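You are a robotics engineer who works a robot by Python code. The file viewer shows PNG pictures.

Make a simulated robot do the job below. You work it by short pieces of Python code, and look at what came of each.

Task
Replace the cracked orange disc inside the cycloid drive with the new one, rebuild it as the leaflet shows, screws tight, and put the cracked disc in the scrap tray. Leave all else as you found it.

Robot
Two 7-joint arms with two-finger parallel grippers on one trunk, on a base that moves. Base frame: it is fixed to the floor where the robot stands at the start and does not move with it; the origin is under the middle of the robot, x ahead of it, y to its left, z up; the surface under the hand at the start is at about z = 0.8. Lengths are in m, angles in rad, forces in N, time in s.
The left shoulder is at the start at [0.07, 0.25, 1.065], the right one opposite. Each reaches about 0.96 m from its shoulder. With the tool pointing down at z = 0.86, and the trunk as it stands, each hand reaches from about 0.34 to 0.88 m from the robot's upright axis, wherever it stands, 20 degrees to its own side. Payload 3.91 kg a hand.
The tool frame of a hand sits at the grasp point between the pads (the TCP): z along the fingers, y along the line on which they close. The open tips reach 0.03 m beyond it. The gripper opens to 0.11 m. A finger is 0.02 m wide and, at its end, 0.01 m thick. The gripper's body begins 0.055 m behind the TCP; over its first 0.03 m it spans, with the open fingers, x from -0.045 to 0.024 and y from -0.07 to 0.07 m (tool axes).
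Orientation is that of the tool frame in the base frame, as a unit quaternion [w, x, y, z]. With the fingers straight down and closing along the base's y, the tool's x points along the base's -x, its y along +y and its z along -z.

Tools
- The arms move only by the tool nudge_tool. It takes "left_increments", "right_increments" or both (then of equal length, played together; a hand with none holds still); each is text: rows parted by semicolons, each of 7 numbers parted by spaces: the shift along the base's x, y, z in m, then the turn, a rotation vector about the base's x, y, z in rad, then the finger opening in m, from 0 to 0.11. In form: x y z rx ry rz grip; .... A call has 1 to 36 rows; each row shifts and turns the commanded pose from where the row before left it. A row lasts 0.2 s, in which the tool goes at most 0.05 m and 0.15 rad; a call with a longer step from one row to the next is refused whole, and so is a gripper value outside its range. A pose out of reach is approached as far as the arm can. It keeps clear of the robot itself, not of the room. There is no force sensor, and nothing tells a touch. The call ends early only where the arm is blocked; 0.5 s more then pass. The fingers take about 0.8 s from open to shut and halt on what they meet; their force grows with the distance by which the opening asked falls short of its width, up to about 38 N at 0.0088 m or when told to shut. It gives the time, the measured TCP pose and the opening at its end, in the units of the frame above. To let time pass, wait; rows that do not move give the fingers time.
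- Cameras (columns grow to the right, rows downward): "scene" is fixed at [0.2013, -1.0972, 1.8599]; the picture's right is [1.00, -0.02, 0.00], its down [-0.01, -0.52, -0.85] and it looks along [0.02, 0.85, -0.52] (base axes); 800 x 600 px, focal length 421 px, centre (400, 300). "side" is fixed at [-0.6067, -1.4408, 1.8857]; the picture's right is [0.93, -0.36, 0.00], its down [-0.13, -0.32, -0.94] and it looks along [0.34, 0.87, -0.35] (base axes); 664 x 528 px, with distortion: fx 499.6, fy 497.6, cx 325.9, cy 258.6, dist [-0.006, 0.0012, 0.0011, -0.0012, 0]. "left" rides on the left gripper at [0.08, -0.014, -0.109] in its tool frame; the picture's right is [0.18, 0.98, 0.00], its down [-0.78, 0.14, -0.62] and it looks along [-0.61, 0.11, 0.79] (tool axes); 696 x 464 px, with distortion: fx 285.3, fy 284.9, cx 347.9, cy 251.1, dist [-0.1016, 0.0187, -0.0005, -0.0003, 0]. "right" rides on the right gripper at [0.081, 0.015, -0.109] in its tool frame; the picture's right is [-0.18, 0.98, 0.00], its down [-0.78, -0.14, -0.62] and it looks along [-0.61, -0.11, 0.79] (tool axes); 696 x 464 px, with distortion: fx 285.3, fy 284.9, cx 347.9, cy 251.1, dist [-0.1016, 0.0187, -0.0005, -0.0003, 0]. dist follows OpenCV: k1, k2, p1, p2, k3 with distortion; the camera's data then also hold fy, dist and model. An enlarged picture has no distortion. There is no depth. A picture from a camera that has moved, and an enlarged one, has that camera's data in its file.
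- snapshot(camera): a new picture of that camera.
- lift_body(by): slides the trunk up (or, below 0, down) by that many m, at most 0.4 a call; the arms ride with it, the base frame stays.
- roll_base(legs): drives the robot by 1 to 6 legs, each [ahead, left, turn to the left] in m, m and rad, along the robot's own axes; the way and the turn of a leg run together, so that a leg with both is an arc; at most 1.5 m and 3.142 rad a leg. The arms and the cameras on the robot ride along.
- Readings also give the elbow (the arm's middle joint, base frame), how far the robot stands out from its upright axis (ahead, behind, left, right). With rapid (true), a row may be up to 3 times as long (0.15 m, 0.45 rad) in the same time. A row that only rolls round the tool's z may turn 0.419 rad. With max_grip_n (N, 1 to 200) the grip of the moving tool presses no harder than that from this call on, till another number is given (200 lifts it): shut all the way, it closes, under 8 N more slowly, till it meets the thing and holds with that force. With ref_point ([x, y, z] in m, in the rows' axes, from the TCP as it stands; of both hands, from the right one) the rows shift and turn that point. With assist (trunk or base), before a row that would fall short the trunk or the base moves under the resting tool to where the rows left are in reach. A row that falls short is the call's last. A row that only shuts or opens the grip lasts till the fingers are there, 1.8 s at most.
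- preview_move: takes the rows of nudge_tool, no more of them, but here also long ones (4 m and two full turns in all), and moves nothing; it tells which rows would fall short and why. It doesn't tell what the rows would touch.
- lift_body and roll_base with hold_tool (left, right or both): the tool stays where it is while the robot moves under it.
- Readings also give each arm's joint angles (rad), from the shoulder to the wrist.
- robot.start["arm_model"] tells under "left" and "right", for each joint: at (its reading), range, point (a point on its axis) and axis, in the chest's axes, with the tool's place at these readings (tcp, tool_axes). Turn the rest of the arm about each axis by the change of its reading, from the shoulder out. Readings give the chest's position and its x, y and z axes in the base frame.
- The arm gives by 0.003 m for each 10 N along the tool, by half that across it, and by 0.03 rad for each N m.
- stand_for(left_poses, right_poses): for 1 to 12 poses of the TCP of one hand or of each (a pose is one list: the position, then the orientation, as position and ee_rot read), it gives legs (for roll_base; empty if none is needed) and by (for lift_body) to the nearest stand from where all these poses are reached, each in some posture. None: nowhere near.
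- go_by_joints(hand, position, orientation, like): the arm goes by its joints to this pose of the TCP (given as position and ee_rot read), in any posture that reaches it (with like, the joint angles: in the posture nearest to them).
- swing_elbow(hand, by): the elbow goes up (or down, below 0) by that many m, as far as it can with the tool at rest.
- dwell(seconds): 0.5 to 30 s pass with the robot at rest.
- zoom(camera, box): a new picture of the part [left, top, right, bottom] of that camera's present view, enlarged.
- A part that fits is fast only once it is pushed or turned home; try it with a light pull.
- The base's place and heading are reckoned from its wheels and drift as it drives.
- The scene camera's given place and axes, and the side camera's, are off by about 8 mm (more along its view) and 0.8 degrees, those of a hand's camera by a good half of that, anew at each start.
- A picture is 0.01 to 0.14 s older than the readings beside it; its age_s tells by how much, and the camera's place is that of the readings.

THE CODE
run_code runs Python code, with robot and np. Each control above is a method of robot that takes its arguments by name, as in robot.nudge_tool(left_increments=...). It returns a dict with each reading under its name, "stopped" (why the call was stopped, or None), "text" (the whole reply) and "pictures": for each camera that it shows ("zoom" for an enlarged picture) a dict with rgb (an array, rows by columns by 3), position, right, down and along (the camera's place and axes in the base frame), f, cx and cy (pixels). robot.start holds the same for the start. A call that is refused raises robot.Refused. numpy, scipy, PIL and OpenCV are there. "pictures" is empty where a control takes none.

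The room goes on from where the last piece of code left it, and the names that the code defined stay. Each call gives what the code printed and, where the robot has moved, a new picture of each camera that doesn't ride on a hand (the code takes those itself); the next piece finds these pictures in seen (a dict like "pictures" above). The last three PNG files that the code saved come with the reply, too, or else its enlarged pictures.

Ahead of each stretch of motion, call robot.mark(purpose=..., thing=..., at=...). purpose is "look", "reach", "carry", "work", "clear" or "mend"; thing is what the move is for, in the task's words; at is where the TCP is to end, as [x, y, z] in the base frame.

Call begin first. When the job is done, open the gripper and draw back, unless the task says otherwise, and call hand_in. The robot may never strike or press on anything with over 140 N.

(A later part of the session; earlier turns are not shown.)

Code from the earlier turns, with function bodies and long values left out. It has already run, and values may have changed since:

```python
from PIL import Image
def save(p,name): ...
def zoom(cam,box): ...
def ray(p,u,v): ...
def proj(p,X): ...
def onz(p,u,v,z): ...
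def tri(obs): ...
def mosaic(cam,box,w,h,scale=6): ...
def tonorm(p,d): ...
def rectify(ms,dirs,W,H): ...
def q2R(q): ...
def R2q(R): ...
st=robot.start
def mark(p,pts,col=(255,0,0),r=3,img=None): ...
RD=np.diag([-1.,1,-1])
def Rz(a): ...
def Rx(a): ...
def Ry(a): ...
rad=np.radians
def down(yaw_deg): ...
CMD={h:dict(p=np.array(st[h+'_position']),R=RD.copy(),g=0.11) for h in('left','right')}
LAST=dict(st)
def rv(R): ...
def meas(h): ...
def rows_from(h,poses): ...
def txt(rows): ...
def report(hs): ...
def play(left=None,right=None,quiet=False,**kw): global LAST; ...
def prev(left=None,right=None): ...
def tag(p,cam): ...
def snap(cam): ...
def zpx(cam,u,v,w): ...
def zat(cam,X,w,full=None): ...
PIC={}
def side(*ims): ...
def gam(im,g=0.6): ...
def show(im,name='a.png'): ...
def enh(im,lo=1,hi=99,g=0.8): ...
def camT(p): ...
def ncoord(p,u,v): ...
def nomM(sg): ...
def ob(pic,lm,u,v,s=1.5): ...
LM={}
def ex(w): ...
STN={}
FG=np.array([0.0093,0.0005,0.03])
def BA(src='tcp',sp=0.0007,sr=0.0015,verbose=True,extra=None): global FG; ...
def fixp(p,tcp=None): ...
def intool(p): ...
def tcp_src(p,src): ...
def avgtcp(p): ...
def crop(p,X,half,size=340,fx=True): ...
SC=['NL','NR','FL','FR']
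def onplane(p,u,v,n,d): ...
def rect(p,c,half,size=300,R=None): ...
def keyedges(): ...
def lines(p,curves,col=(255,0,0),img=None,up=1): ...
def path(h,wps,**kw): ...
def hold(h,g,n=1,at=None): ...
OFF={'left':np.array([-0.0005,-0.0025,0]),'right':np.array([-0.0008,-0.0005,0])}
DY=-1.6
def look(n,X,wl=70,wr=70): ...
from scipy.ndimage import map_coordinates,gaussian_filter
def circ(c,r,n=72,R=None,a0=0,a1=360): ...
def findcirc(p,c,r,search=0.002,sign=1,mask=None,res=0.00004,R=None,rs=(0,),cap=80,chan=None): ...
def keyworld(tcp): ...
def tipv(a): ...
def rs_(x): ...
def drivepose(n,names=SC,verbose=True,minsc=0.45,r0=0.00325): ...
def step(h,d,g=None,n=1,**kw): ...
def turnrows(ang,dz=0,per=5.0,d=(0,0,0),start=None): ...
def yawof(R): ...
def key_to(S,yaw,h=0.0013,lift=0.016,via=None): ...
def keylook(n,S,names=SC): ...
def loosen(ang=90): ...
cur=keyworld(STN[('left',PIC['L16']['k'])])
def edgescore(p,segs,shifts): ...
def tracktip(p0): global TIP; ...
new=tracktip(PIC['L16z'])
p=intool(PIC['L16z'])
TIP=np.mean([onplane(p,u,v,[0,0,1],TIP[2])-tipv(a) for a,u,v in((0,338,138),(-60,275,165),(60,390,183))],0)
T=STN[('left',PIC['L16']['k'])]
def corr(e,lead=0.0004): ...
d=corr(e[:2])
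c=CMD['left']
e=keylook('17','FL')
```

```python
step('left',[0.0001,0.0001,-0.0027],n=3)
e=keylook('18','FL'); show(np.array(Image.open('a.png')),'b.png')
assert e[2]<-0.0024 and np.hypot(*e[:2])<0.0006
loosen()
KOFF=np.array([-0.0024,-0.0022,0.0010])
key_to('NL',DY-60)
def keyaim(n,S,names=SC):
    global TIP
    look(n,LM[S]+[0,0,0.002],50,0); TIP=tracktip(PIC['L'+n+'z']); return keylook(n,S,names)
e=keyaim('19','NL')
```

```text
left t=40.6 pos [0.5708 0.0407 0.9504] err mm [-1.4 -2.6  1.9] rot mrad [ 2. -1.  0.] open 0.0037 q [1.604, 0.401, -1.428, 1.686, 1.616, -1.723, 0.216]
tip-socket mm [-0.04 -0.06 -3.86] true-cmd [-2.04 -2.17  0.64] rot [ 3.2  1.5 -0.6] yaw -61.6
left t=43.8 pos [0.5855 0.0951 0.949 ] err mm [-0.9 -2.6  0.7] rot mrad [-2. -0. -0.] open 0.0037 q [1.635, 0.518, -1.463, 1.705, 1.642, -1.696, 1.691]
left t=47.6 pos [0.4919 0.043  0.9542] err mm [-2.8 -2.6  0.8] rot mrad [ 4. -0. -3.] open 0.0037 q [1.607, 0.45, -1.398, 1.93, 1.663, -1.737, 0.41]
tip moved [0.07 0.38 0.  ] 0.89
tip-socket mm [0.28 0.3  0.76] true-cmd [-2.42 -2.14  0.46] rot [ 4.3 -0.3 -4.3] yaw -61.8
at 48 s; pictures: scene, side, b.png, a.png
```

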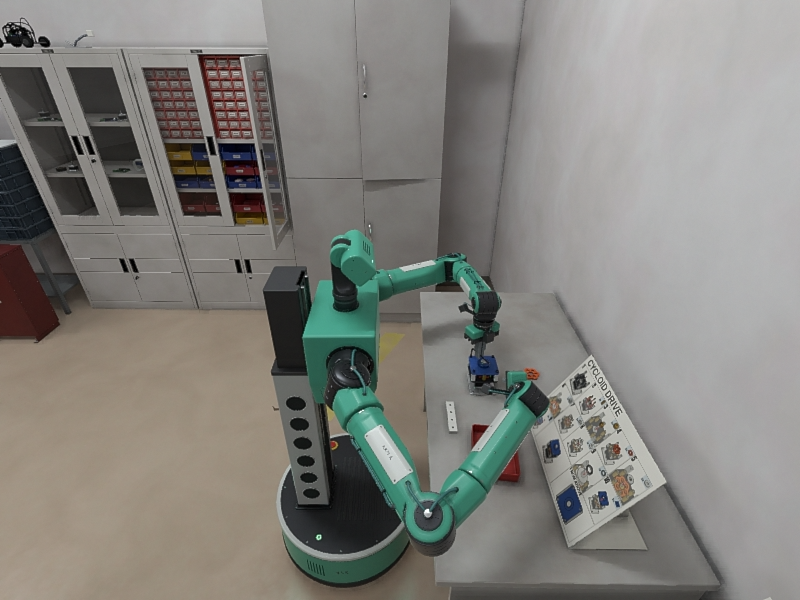

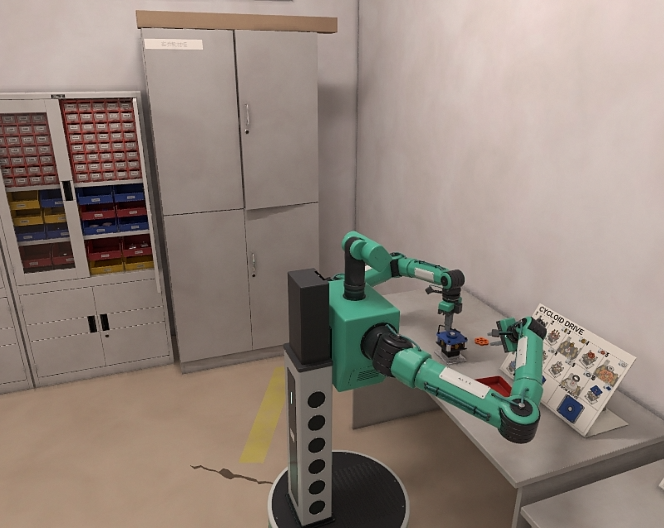

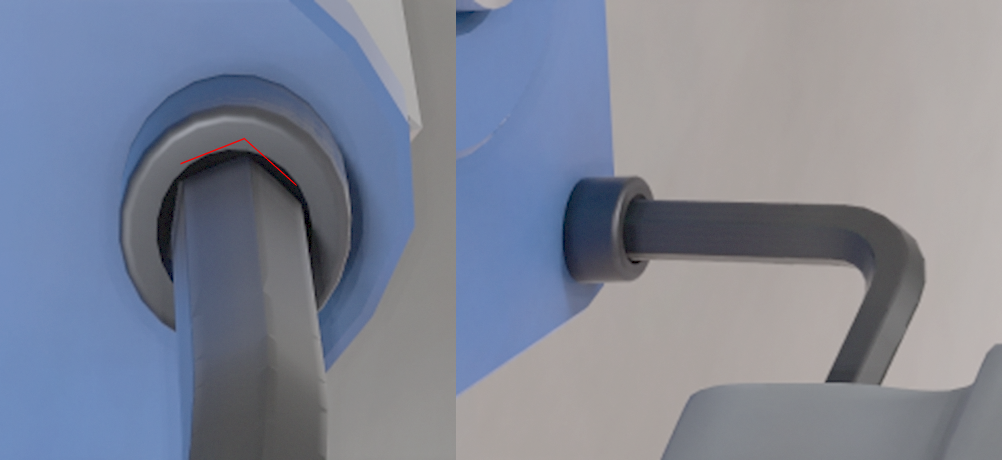

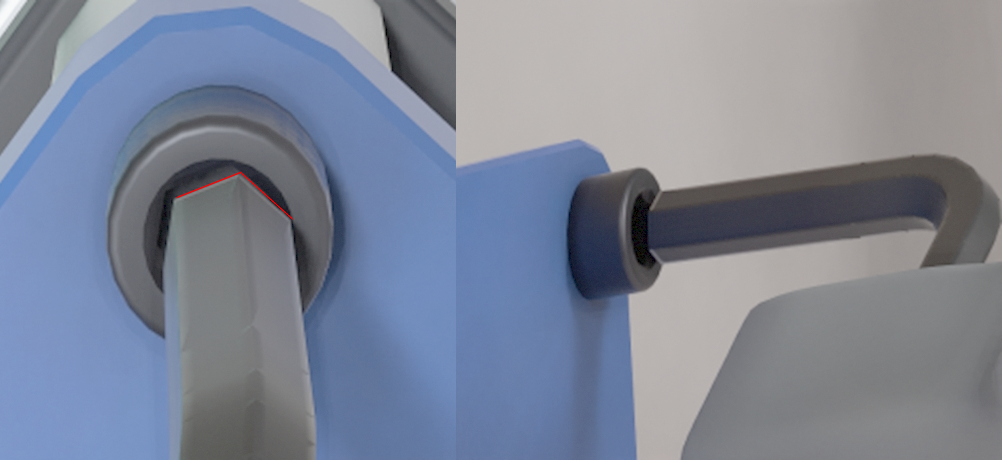

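```python
def seat(e,depth):
    d=corr(e[:2]);c=CMD['left'];z=-(e[2]+depth)
    play(left=[(c['p']+[d[0]*f,d[1]*f,z*g],c['R'],0) for f,g in((.7,.1),(1,.25),(1,.5),(1,.75),(1,1))])
seat(e,0.0040)
e=keylook('20','NL')
assert e[2]<-0.0028 and np.hypot(*e[:2])<0.0006
loosen()
```

```text
left t=48.7 pos [0.4918 0.0422 0.949 ] err mm [-2.8 -3.2  0.3] rot mrad [ 3.  1. -3.] open 0.0037 q [1.6, 0.45, -1.401, 1.932, 1.658, -1.731, 0.412]
tip-socket mm [ 0.11  0.02 -3.64] true-cmd [-2.45 -2.27  0.82] rot [ 3.   0.3 -4.1] yaw -61.8
left t=52.0 pos [0.5076 0.0979 0.9495] err mm [-1.7 -1.9  1. ] rot mrad [-7.  4. -3.] open 0.0037 q [1.637, 0.588, -1.442, 1.951, 1.686, -1.698, 1.869]
at 52 s; pictures: scene, side, a.png
```

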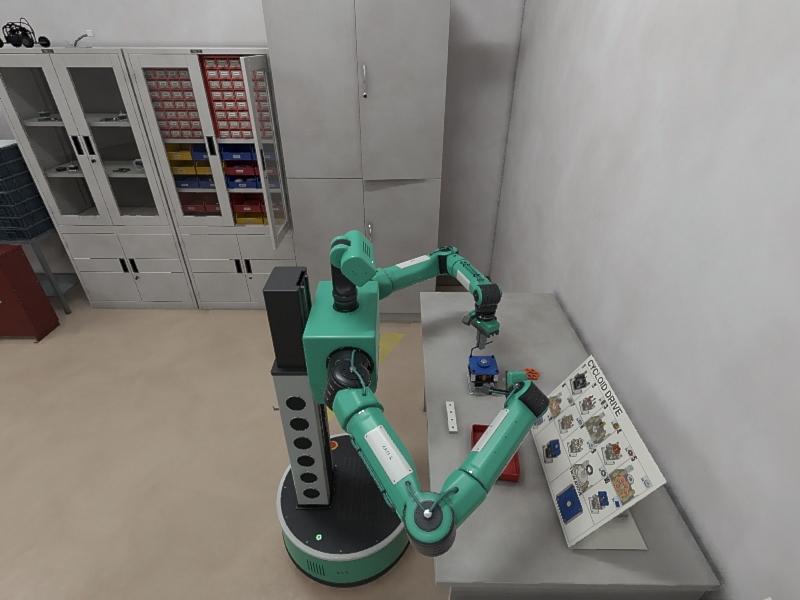

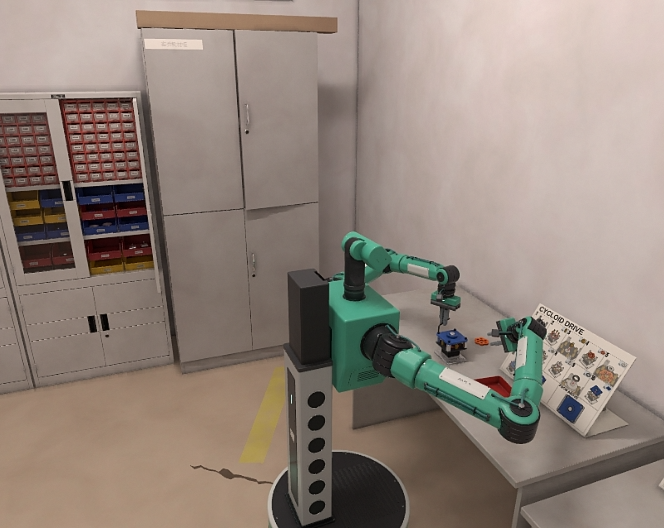

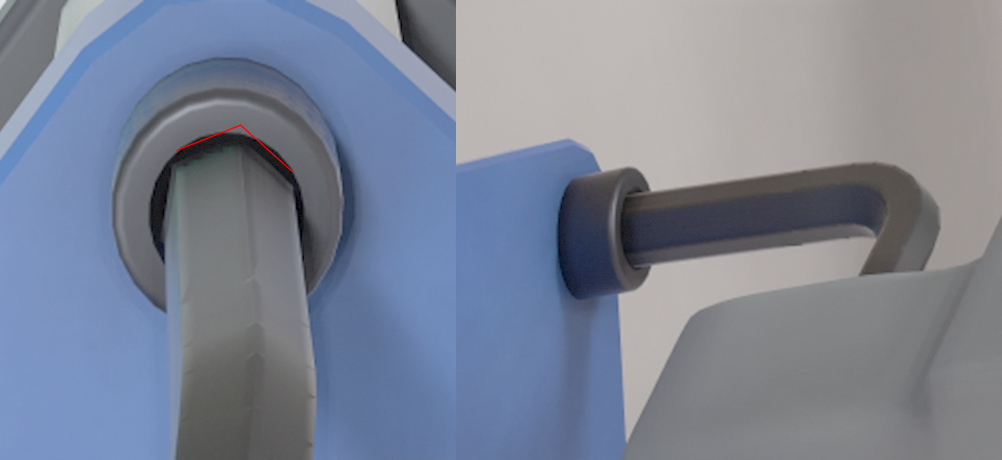

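```python
# map of the bench from the fixed camera
Sc=fixp(tag(dict(seen['scene']),'scene')); s0=fixp(tag(dict(st['pictures']['scene']),'scene'))
print('leaflet foot',onz(s0,527,416,0.8),onz(s0,569,547,0.8),'edge',onz(s0,427,400,0.8),onz(s0,421,293,0.8),onz(s0,555,293,0.8))
print('tray',[onz(fixp(PIC['L4']),*q,0.83) for q in [(264,33),(361,72),(331,157),(254,114)]])
obsL=np.array([0.53,0.29,1.0]);OL=Rx(rad(-55))@RD
c=CMD['left']['p']
sL=path('left',[(c+[0,0,0.008],None,0)],v=0.005,ease=False)
sL+=path('left',[(c+[0,0.004,0.03],None,0),(obsL,OL,0)],v=0.035,w=0.13,start=sL[-1])
OFF['right']=np.array([-0.001,0,0.0006])
ZH=0.8998+0.03-0.005
tgt=np.array([*LM['NR'][:2],ZH+0.012])-OFF['right']
sR=hold('right',0.025,4)+path('right',[(tgt+[0,-0.01,0.03],down(-30),0.025),(tgt,down(-30),0.025)],v=0.035,w=0.13)
print(len(sL),len(sR))
robot.mark(purpose='reach',thing='screw',at=list(tgt))
play(left=sL,right=sR)
look('21',LM['NR']+[0,0,0.006],80,110)
show(np.vstack([side(gam(PIC['L21']['rgb']),gam(PIC['R21']['rgb'])),side(gam(PIC['L21z']['rgb']),gam(PIC['R21z']['rgb']))]))
print([l for l in LAST['text'].split('\n') if 'allow' in l])
```

```text
leaflet foot [ 0.6353 -0.1134  0.8   ] [ 0.6229 -0.5336  0.8   ] edge [ 0.3114 -0.035   0.8   ] [0.3336 0.6821 0.8   ] [0.9877 0.6691 0.8   ]
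tray [array([ 0.4197, -0.3427,  0.83  ]), array([ 0.4407, -0.1612,  0.83  ]), array([ 0.563 , -0.1873,  0.83  ]), array([ 0.5444, -0.3638,  0.83  ])]
13 15
left t=56.1 pos [0.5281 0.2883 0.9995] err mm [-1.9 -1.7 -0.5] rot mrad [-3. -4. -3.] open 0.0037 q [1.234, 1.243, -1.044, 1.854, 2.328, -1.258, 0.534]
right t=56.1 pos [ 0.4695 -0.001   0.9365] err mm [-1.4 -0.9  0.3] rot mrad [1. 2. 2.] open 0.0243 q [1.7, 0.356, -1.545, 1.93, -1.435, 1.593, -1.044]
["left joints allow a turn about the tool's z of: [3.665, -2.618]", "right joints allow a turn about the tool's z of: [4.712, -1.92]"]
at 56 s; pictures: scene, side, a.png
```

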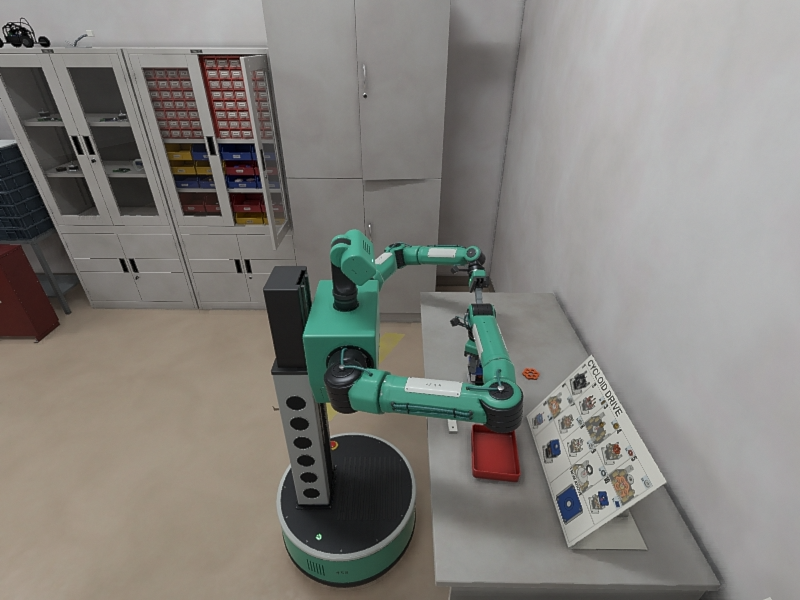

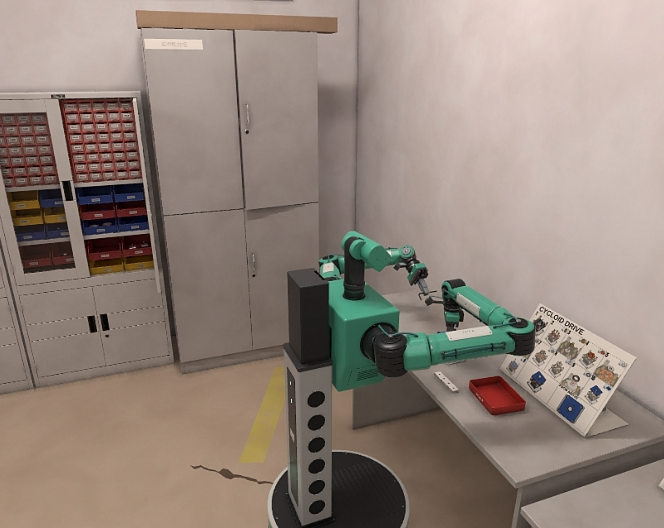

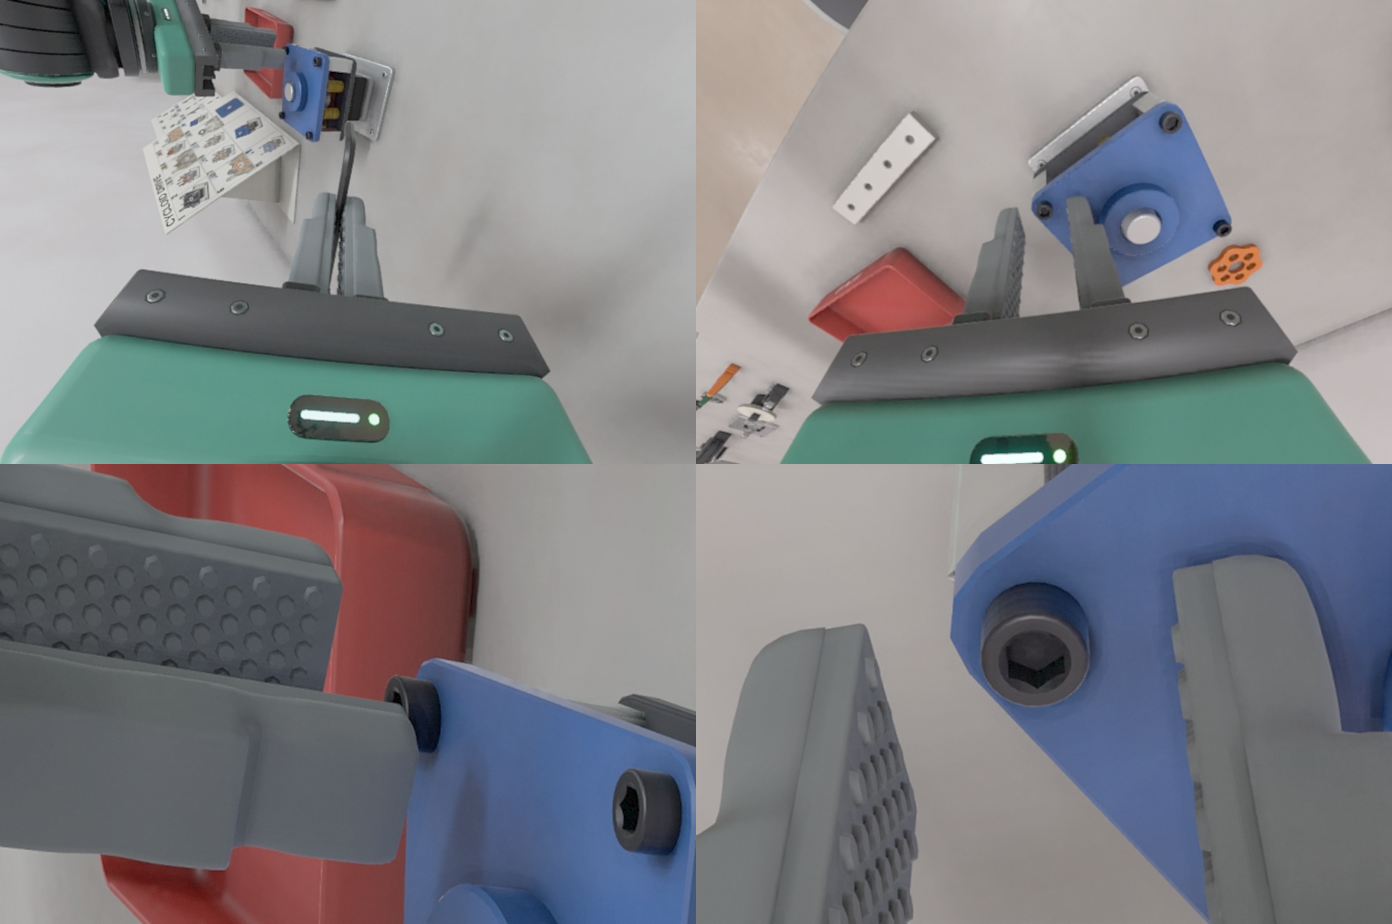

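```python
Z0=0.8998; SC0={n:LM[n].copy() for n in SC}
for n in SC: LM[n]=SC0[n]+[0,0,0.00025]
T=drivepose('R21');print(T[1].T@(LM['NR']-T[0])*1e3)
TL=drivepose('L21',minsc=0.3)
p=fixp(PIC['L21z']);o=LAST['right_opening']/2+FG[1]
cs=[T[0]+T[1]@[sx*FG[0],sy*o,FG[2]] for sx in(1,-1) for sy in (-1,1)];print(proj(p,cs))
tipc=T[0]+T[1]@[0,0,0.03]; d=np.array([*LM['NR'][:2],Z0-0.0048])-tipc;print(d*1e3)
tgt=CMD['right']['p']+d
s=path('right',[(tgt,None,0.018)],v=0.005,nmin=3)
play(right=s+hold('right',0,1,s[-1]),max_grip_n=18)
look('22',LM['NR'],80,110)
show(side(gam(PIC['L22z']['rgb']),gam(PIC['R22z']['rgb'])))
T=drivepose('R22');print(T[1].T@(LM['NR']-T[0])*1e3)
```

```text
NL [-0.27 -0.11  0.  ] 0.83;   NR [-0.32 -0.63  0.  ] 0.81;   FL [ 0.24 -0.22  0.  ] 0.5;   FR [3.6  0.31 0.  ] 0.21; res [-0.2  0.4 -0.  -0.2  0.3 -0.3] vs cmd [-0.77  0.36 -0.5 ] [0.  2.6 2.8]
[-0.0609 -0.3851 35.6454]
   NL [-0.41  2.    0.  ] 0.33;   NR [-0.77  0.24  0.  ] 0.21;   FL [0.39 0.5  0.  ] 0.41;   FR [0.44 0.19 0.  ] 0.5; res [-3.9  1.3  1.2 -0.4  0.3 -0.9] vs cmd [-1.13 -3.26 -1.53] [-0.2 -2.4 -3.5]
[[344.571  117.902 ]
 [403.2015 238.208 ]
 [320.5469 241.318 ]
 [375.8785 357.7338]]
[ -0.1536  -0.3643 -10.7031]
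right t=58.2 pos [ 0.4704 -0.001   0.9265] err mm [-0.4 -0.5  1. ] rot mrad [ 2. -1.  4.] open 0.0077 q [1.686, 0.361, -1.555, 1.937, -1.454, 1.581, -1.042]
   NL [0.05 0.17 0.  ] 0.8;   NR [0.07 0.   0.  ] 0.46;   FL [0.41 0.14 0.  ] 0.47; res [ 0.2  0.5 -0.3 -0.1  0.1 -0.6] vs cmd [-0.66  0.24  0.82] [2.1 1.3 3.7]
[ 0.1604 -0.0188 26.2565]
at 58 s; pictures: scene, side, a.png
```

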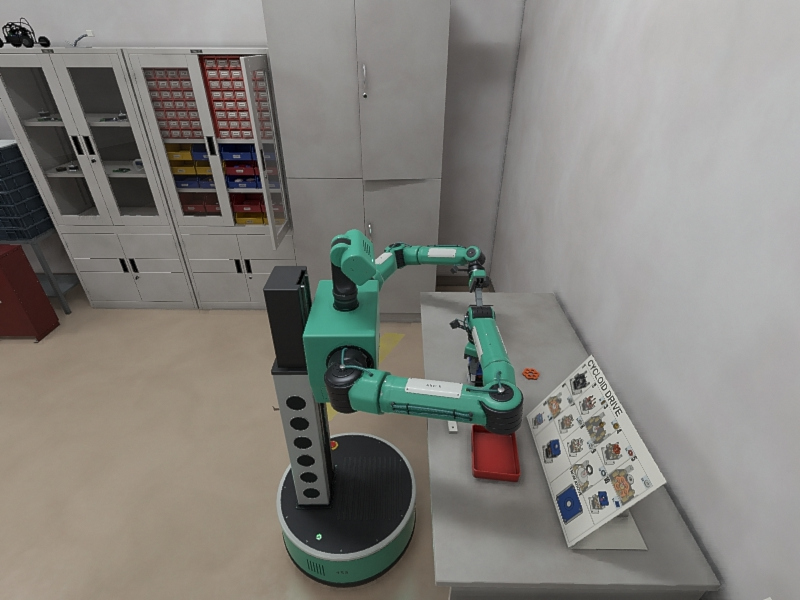

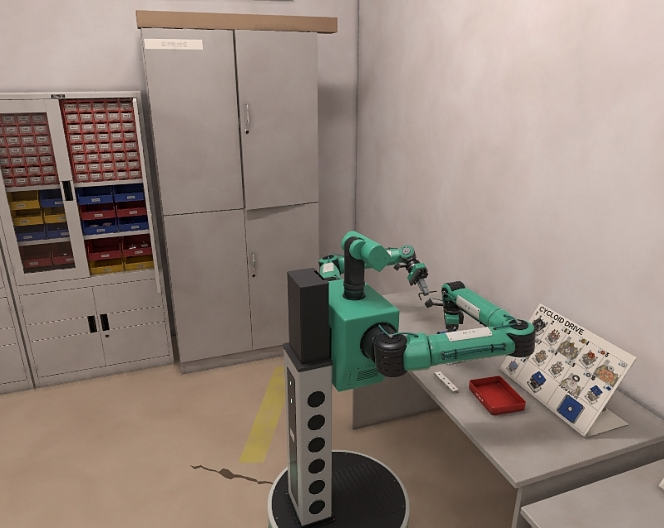

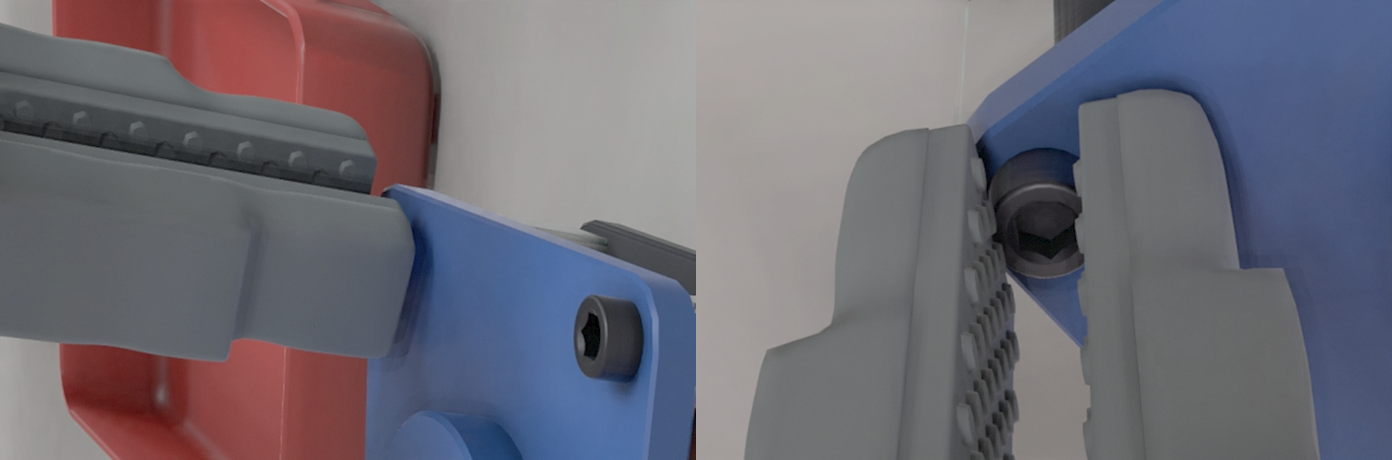

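```python
def rollrows(start,ang,dz,g):
    p,R=start[0],start[1];a=rad(ang);sg=np.sign(a);e0=min(0.145,abs(a)/2);mid=abs(a)-2*e0;n=int(np.ceil(mid/0.41))
    out=[(p+[0,0,dz/2],Rz(sg*e0)@R,g)]
    for i in range(1,n+1): out.append((p+[0,0,dz/2],Rz(sg*(e0+mid*i/n))@R,g))
    out.append((p+[0,0,dz],Rz(a)@R,g)); return out
def cur(h): return (CMD[h]['p'],CMD[h]['R'],CMD[h]['g'])
def hexangle(p,c,r=0.00252):
    """direction of the socket's corners, mod 60 degrees, from the upper edges of its walls"""
    im=np.sqrt(rect(p,c-[0,0,0.0006],0.004,201).astype(float).mean(2)+1);res=0.008/201
    gy=gaussian_filter(im,1.5,order=(1,0));gx=gaussian_filter(im,1.5,order=(0,1));S=[];A=np.arange(0,60,0.5)
    for a in A:
        s=[]
        for k in range(6):
            b=rad(a+30+60*k);n=np.array([np.cos(b),np.sin(b)]);t=np.array([-n[1],n[0]]);q=n*r+t*np.linspace(-0.0011,0.0011,15)[:,None]
            best=0
            for dd in(-0.00015,0,0.00015):
                X=100-(q[:,1]+n[1]*dd)/res;Y=100-(q[:,0]+n[0]*dd)/res
                g=-map_coordinates(gx,[Y,X],order=1)*n[1]-map_coordinates(gy,[Y,X],order=1)*n[0];tt=map_coordinates(gx,[Y,X],order=1)*t[1]+map_coordinates(gy,[Y,X],order=1)*t[0]
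                best=max(best,(np.abs(g)-np.abs(tt)).mean())
            s.append(best)
        S.append(sum(s))
    return A[int(np.argmax(S))]
robot.mark(purpose='work',thing='screw',at=list(CMD['right']['p']))
play(right=rollrows(cur('right'),105,0.0002,0))
look('23',LM['NR'],80,110)
T=drivepose('R23');print(T[1].T@(LM['NR']-T[0])*1e3)
show(side(gam(PIC['L23z']['rgb']),gam(PIC['R23z']['rgb'])))
```

```text
right t=59.9 pos [ 0.4705 -0.0013  0.9268] err mm [-0.3 -0.8  1.1] rot mrad [ 2. -3.  4.] open 0.0077 q [1.641, 0.361, -1.511, 1.939, -1.484, 1.62, -2.871]
   NR [-0.26  0.18  0.  ] 0.45;   FR [0.18 0.13 0.  ] 0.67; res [-0.2  0.   0.2 -0. ] vs cmd [-0.94  0.22  0.85] [ 3.2 -1.1  4.3]
[-0.0785 -0.0493 26.4855]
at 60 s; pictures: scene, side, a.png
```

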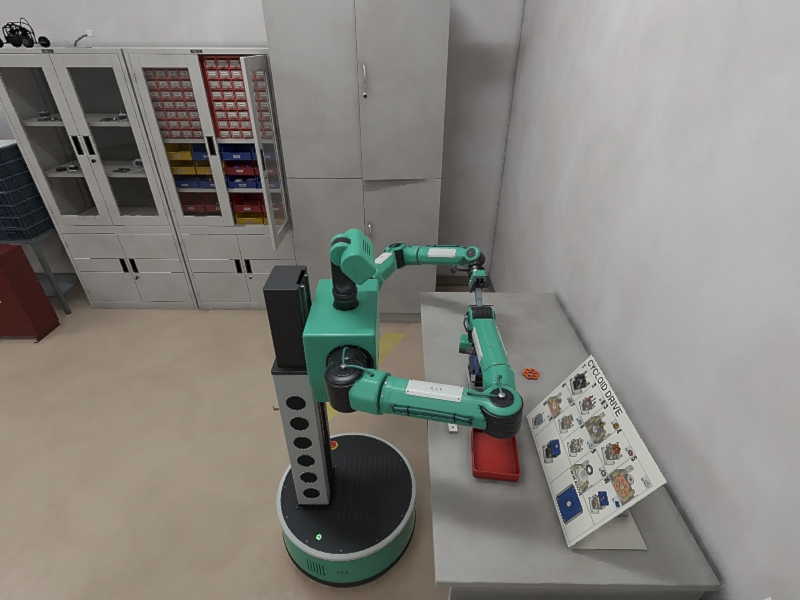

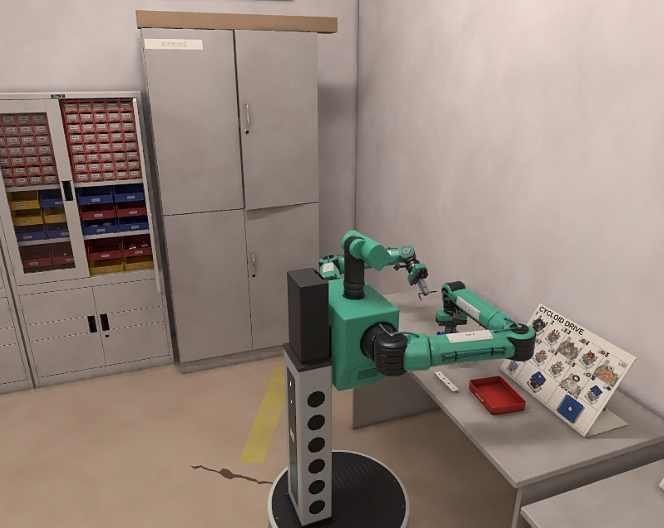

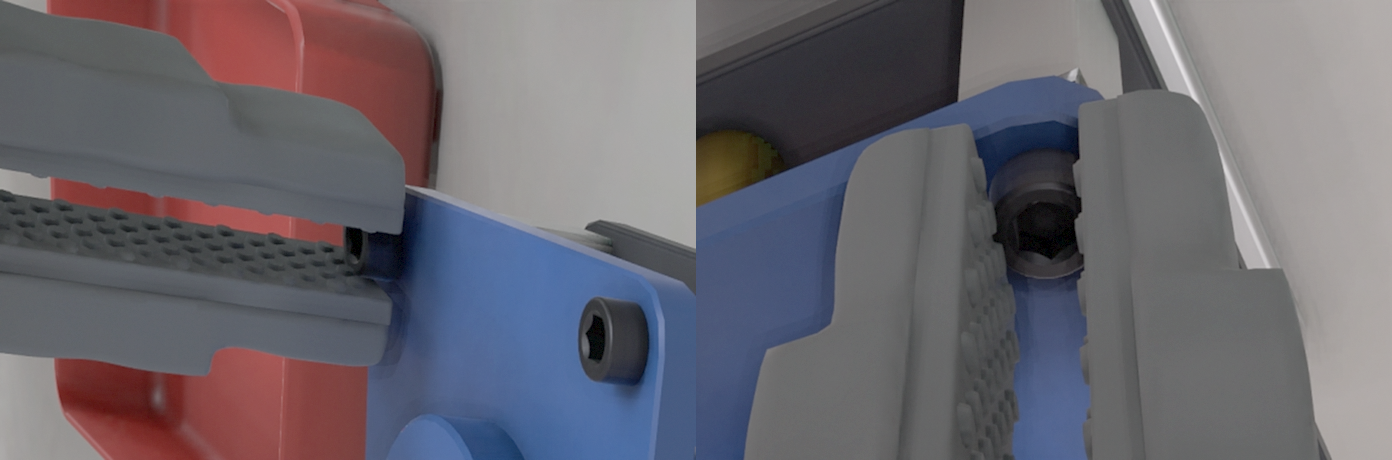

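```python
TURN={n:88. for n in SC}; TURN['NR']+=105
def stroke(S,ang=330,dz=0.0009,gopen=0.017,quiet=True):
    """ang>0 runs the screw out"""
    c=cur('right'); s=[(c[0],c[1],gopen)]
    s+=rollrows(s[-1],-ang,0,gopen); s+=[(s[-1][0],s[-1][1],0)]
    play(right=s,quiet=True); g=LAST['right_opening']
    play(right=rollrows(cur('right'),ang,dz,0),quiet=quiet); TURN[S]+=ang
    return g,LAST['right_opening']
print(stroke('NR',quiet=False))
look('24',LM['NR'],80,110)
T=drivepose('R24',['FR','FL','NL']);print(T[1].T@(LM['NR']-T[0])*1e3)
show(side(gam(PIC['L24z']['rgb']),gam(PIC['R24z']['rgb'])))
```

```text
right t=68.3 pos [ 0.4695 -0.0001  0.9255] err mm [-1.3  0.4 -1.1] rot mrad [-3.  0.  5.] open 0.0088 q [1.611, 0.358, -1.494, 1.939, -1.506, 1.641, -2.871]
(0.0092, 0.0088)
   FR [-0.41  0.68  0.  ] 0.67; res [-0.1 -0. ] vs cmd [-1.16  0.26  0.38] [-2.8  0.2  5.4]
[-0.2516 -0.2686 26.9144]
at 68 s; pictures: scene, side, a.png
```

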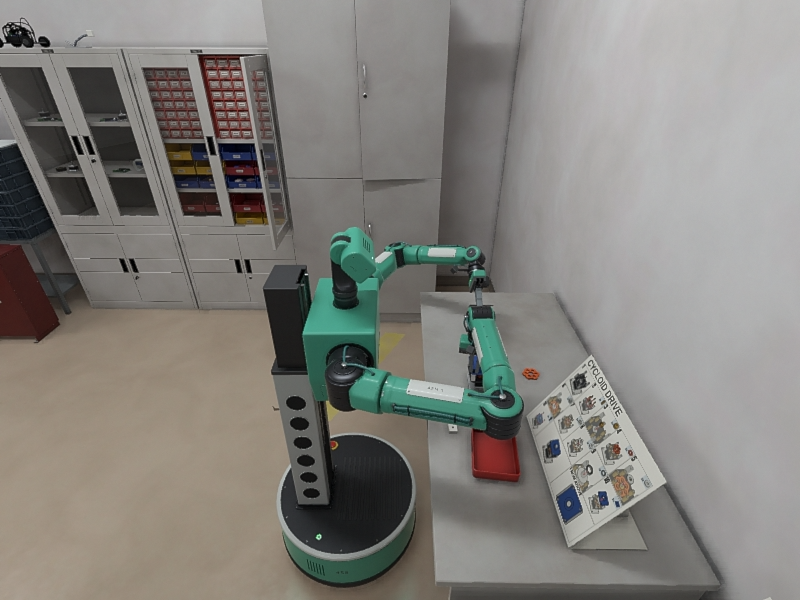

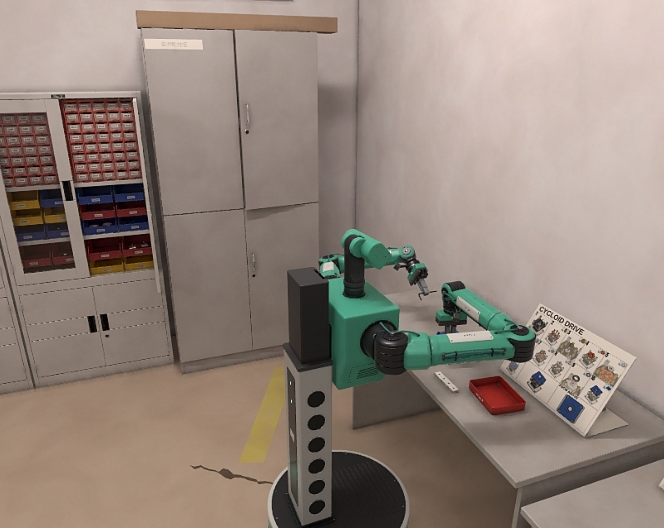

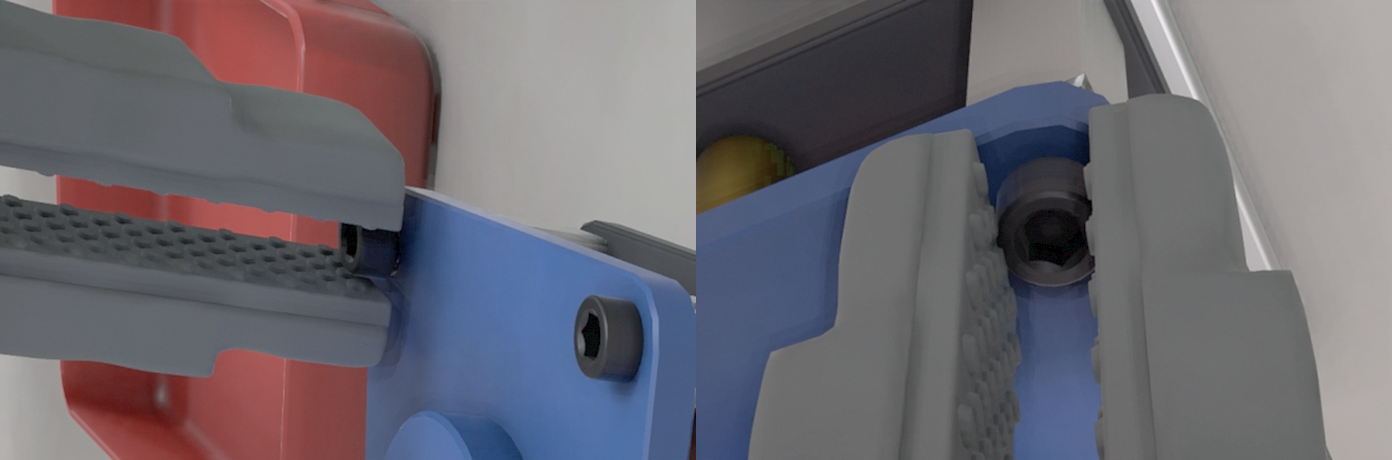

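```python
FL_=np.diag([1.,-1,-1])
def headintool(n,z=0.026,cam='right'):
    p=intool(zpx(cam,345,222,50) if n is None else PIC[n]); c,r,s_=findcirc(p,[0,0,z],0.00325,0.002,R=FL_); return p,c,s_
ims=[]
for n in ('R22z','R23z','R24z',None):
    p,c,s_=headintool(n);print(c*1e3,s_);ims.append(enh(rect(p,c,0.005,300,FL_),1,90,0.6))
show(side(*ims));print(LAST['chest position'],LAST['trunk travel left (down, up)'])
```

```text
[ 0.3127  0.0268 26.    ] 0.35409871236733453
[ 1.3011  0.3762 26.    ] 0.27092164624296183
[-0.2264 -0.0831 26.    ] 0.4451378159752664
[-0.3462 -0.0631 26.    ] 0.4086362870729984
[0.0053, 0.0012, 1.0736] [-0.503, 0.437]
at 68 s; pictures: a.png
```

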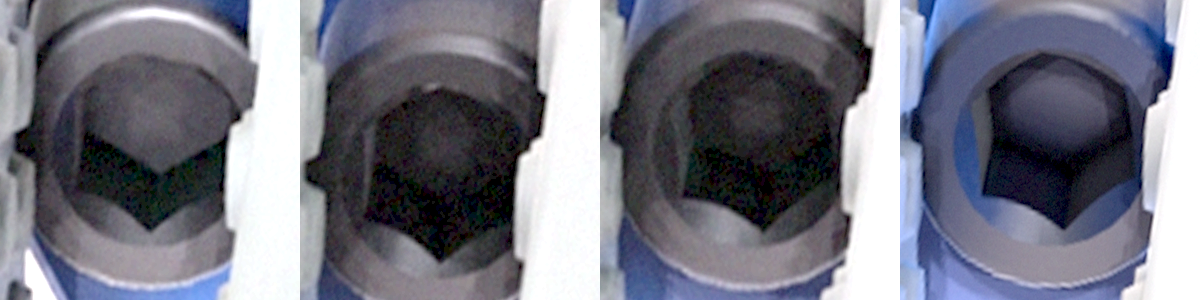

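```python
ims=[]
def sidecrop(X,w=50,cam='left'):
    f=snap(cam); return zat(cam,X,w,fixp(f))
for i in range(3):
    print(stroke('NR',dz=0.00095),LAST['chest position'],LAST['right_joint angles'])
    PIC['L25_%d'%i]=z=sidecrop(SC0['NR']); ims.append(gam(z['rgb'],0.5)[:,150:600])
show(side(*ims));report(['right']);print(TURN)
```

```text
(0.0089, 0.0089) [0.0036, 0.0024, 1.0717] [1.613, 0.358, -1.487, 1.941, -1.504, 1.646, -2.868]
(0.0088, 0.0086) [0.0044, 0.0018, 1.0709] [1.606, 0.358, -1.477, 1.937, -1.501, 1.655, -2.871]
(0.0087, 0.0089) [0.0036, 0.0022, 1.0696] [1.618, 0.358, -1.48, 1.939, -1.497, 1.651, -2.866]
right t=93.7 pos [ 0.4698 -0.0003  0.9302] err mm [-1.   0.2  0.8] rot mrad [ 3. -0.  2.] open 0.0089 q [1.618, 0.358, -1.48, 1.939, -1.497, 1.651, -2.866]
{'NL': 88.0, 'NR': 1513.0, 'FL': 88.0, 'FR': 88.0}
at 94 s; pictures: scene, side, a.png
```

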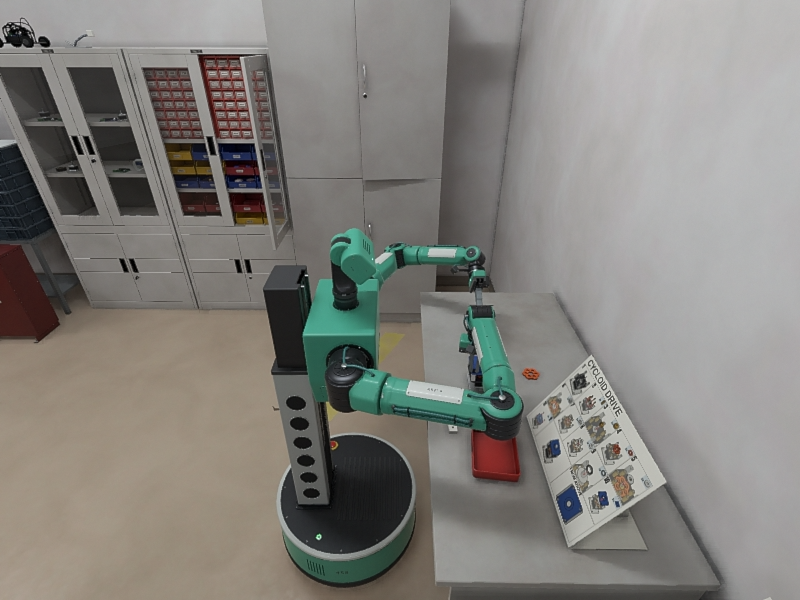

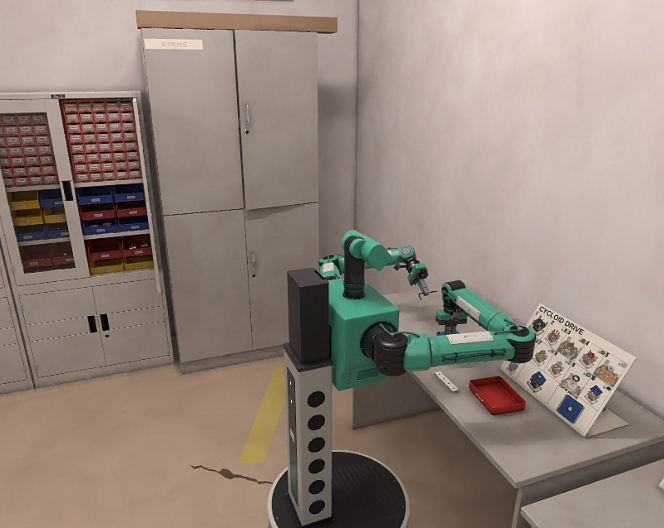

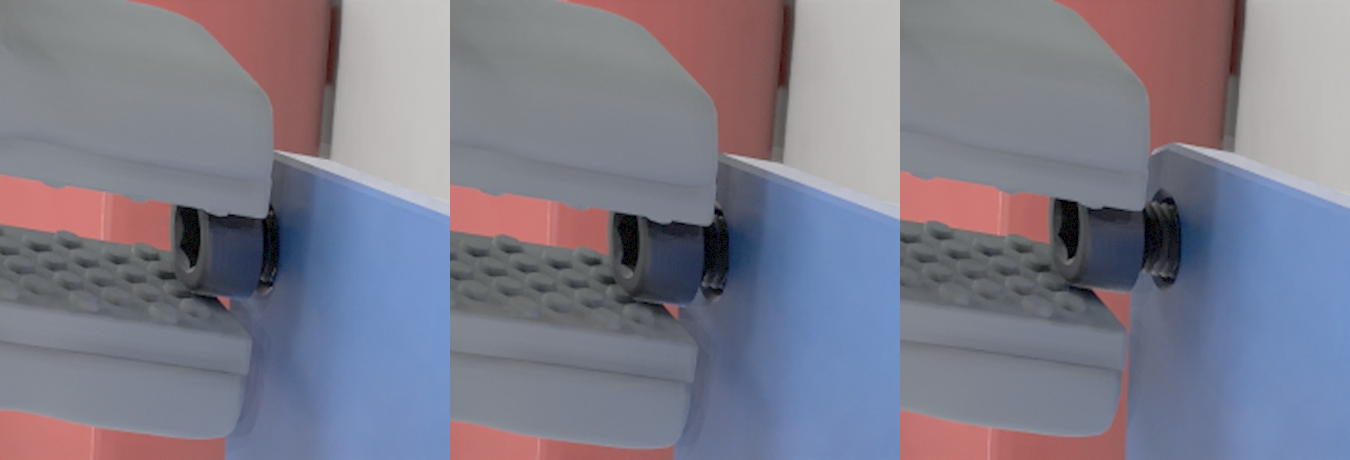

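```python
def curves_fit(p,curves,rng=14,step_=1.0):
    """best image shift that lays the projected curves on edges"""
    im=np.sqrt(p['rgb'].astype(float).mean(2)+1);gy=gaussian_filter(im,1.2,order=(1,0));gx=gaussian_filter(im,1.2,order=(0,1));lim=np.percentile(np.hypot(gx,gy),97)
    g=np.arange(-rng,rng+.01,step_);sh=np.stack(np.meshgrid(g,g),-1).reshape(-1,2);S=np.zeros(len(sh));N=0
    for c in curves:
        uv=proj(p,c);t=np.gradient(uv,axis=0);t/=np.linalg.norm(t,axis=1)[:,None]+1e-9;n=np.stack([-t[:,1],t[:,0]],1)
        X=uv[None]+sh[:,None]
        gg=map_coordinates(gx,[X[...,1],X[...,0]],order=1)*n[:,0]+map_coordinates(gy,[X[...,1],X[...,0]],order=1)*n[:,1]
        S+=np.minimum(np.abs(gg),lim).sum(1)/lim;N+=len(uv)
    i=S.argmax();return sh[i],S[i]/N
p=fixp(PIC['L25_2']);a=SC0['NR']
print(proj(p,[a,a+[0,0,0.001],a-[0,0,0.006],a-[0,0,0.006]+[0,0.004,0],a+[0.001,0,0]]))
PIC['L25']=snap('left');T=drivepose('L25',['NL','FL','FR'],minsc=0.3)
p=fixp(PIC['L25_2'])
show(lines(p,[circ(a-[0,0,0.006],0.004),circ(a+[0,0,0.005],0.00325),circ(a+[0,0,-0.001],0.0048)],up=2)[200:750,400:1000])
```

```text
[[355.6312 231.056 ]
 [346.1607 229.5303]
 [411.8081 240.1063]
 [429.1116 245.7858]
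 [355.4509 243.4267]]
   NL [-1.68  1.68  0.  ] 0.34;   FL [0.1  0.51 0.  ] 0.42;   FR [0.07 0.19 0.  ] 0.51; res [-2.5  8.   2.  -0.5  0.1 -1.2] vs cmd [-0.65 -5.07 -2.31] [-0.7 -3.1 -4.8]
at 94 s; pictures: a.png
```

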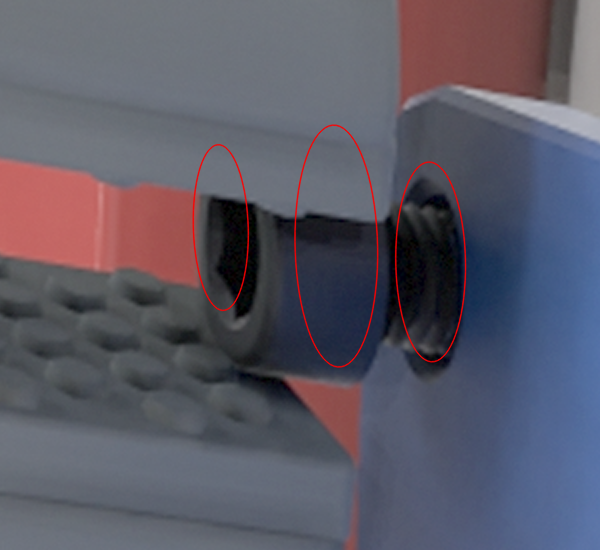

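```python
def stroke(S,ang=330,dz=0.0009,gopen=0.017,quiet=True,back=0):
    c=cur('right'); s=[(c[0],c[1],gopen)]
    s+=rollrows(s[-1],-ang,back,gopen); s+=[(s[-1][0],s[-1][1],0)]
    play(right=s,quiet=True); g=LAST['right_opening']
    play(right=rollrows(cur('right'),ang,dz,0),quiet=quiet); TURN[S]+=ang
    return g,LAST['right_opening']
print(stroke('NR',dz=0.0021))
PIC['L26']=z=sidecrop(SC0['NR']); show(side(gam(PIC['L25_2']['rgb'],0.5)[:,150:600],gam(z['rgb'],0.5)[:,150:600]));report(['right']);print(TURN)
```

```text
(0.0081, 0.0077)
right t=102.1 pos [ 0.4705 -0.0002  0.9325] err mm [-0.3  0.3  1. ] rot mrad [ 1. -2.  4.] open 0.0077 q [1.618, 0.358, -1.475, 1.937, -1.494, 1.658, -2.868]
{'NL': 88.0, 'NR': 1843.0, 'FL': 88.0, 'FR': 88.0}
at 102 s; pictures: scene, side, a.png
```

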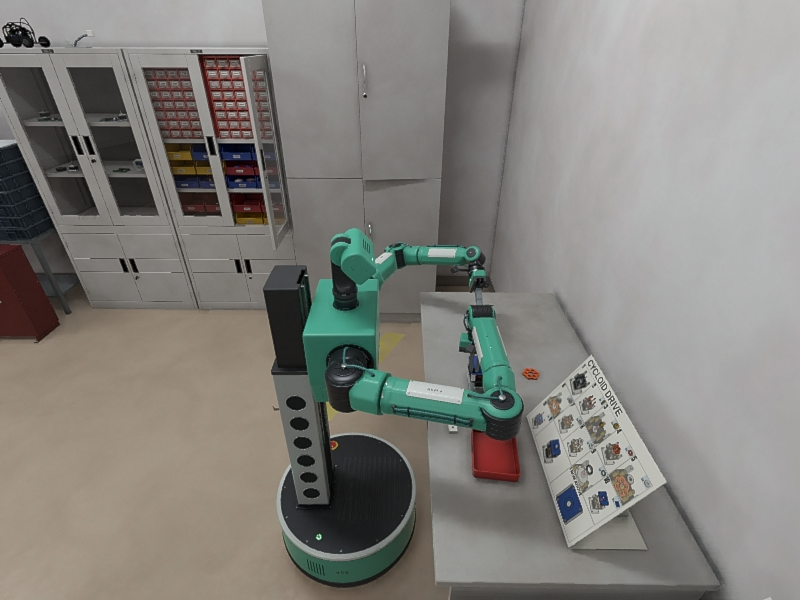

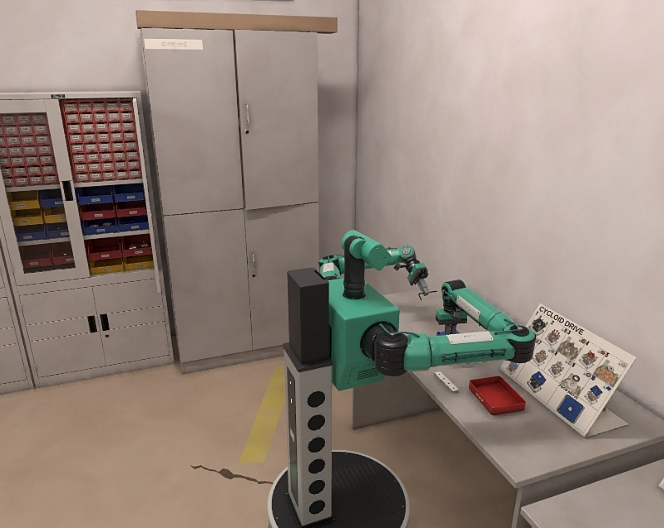

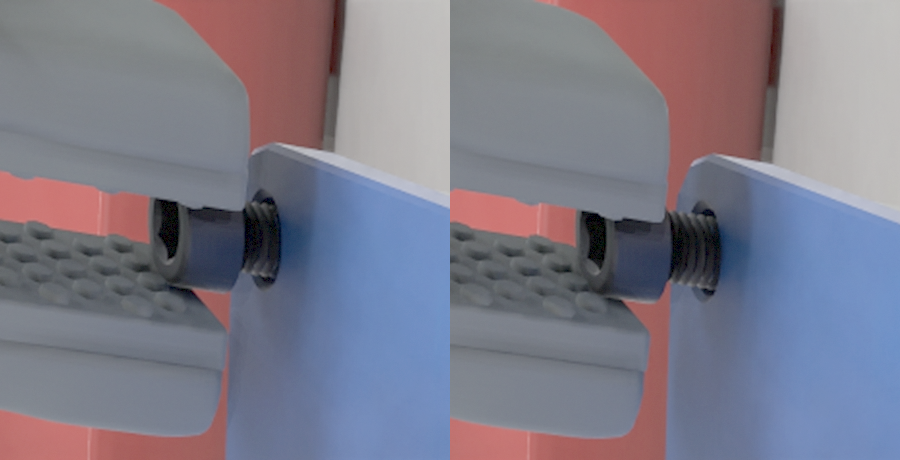

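```python
print(stroke('NR',dz=0.0009,back=-0.0015))
z0=sidecrop(SC0['NR'])
step('right',[0,0,0.0022],n=2)
PIC['L27']=z=sidecrop(SC0['NR']); show(side(gam(z0['rgb'],0.5)[:,150:600],gam(z['rgb'],0.5)[:,150:600]));print(TURN)
```

```text
(0.0079, 0.0079)
right t=111.4 pos [ 0.4699 -0.0013  0.933 ] err mm [-0.9 -0.8 -0.1] rot mrad [2. 1. 1.] open 0.0079 q [1.599, 0.356, -1.466, 1.937, -1.506, 1.665, -2.866]
{'NL': 88.0, 'NR': 2173.0, 'FL': 88.0, 'FR': 88.0}
at 111 s; pictures: scene, side, a.png
```

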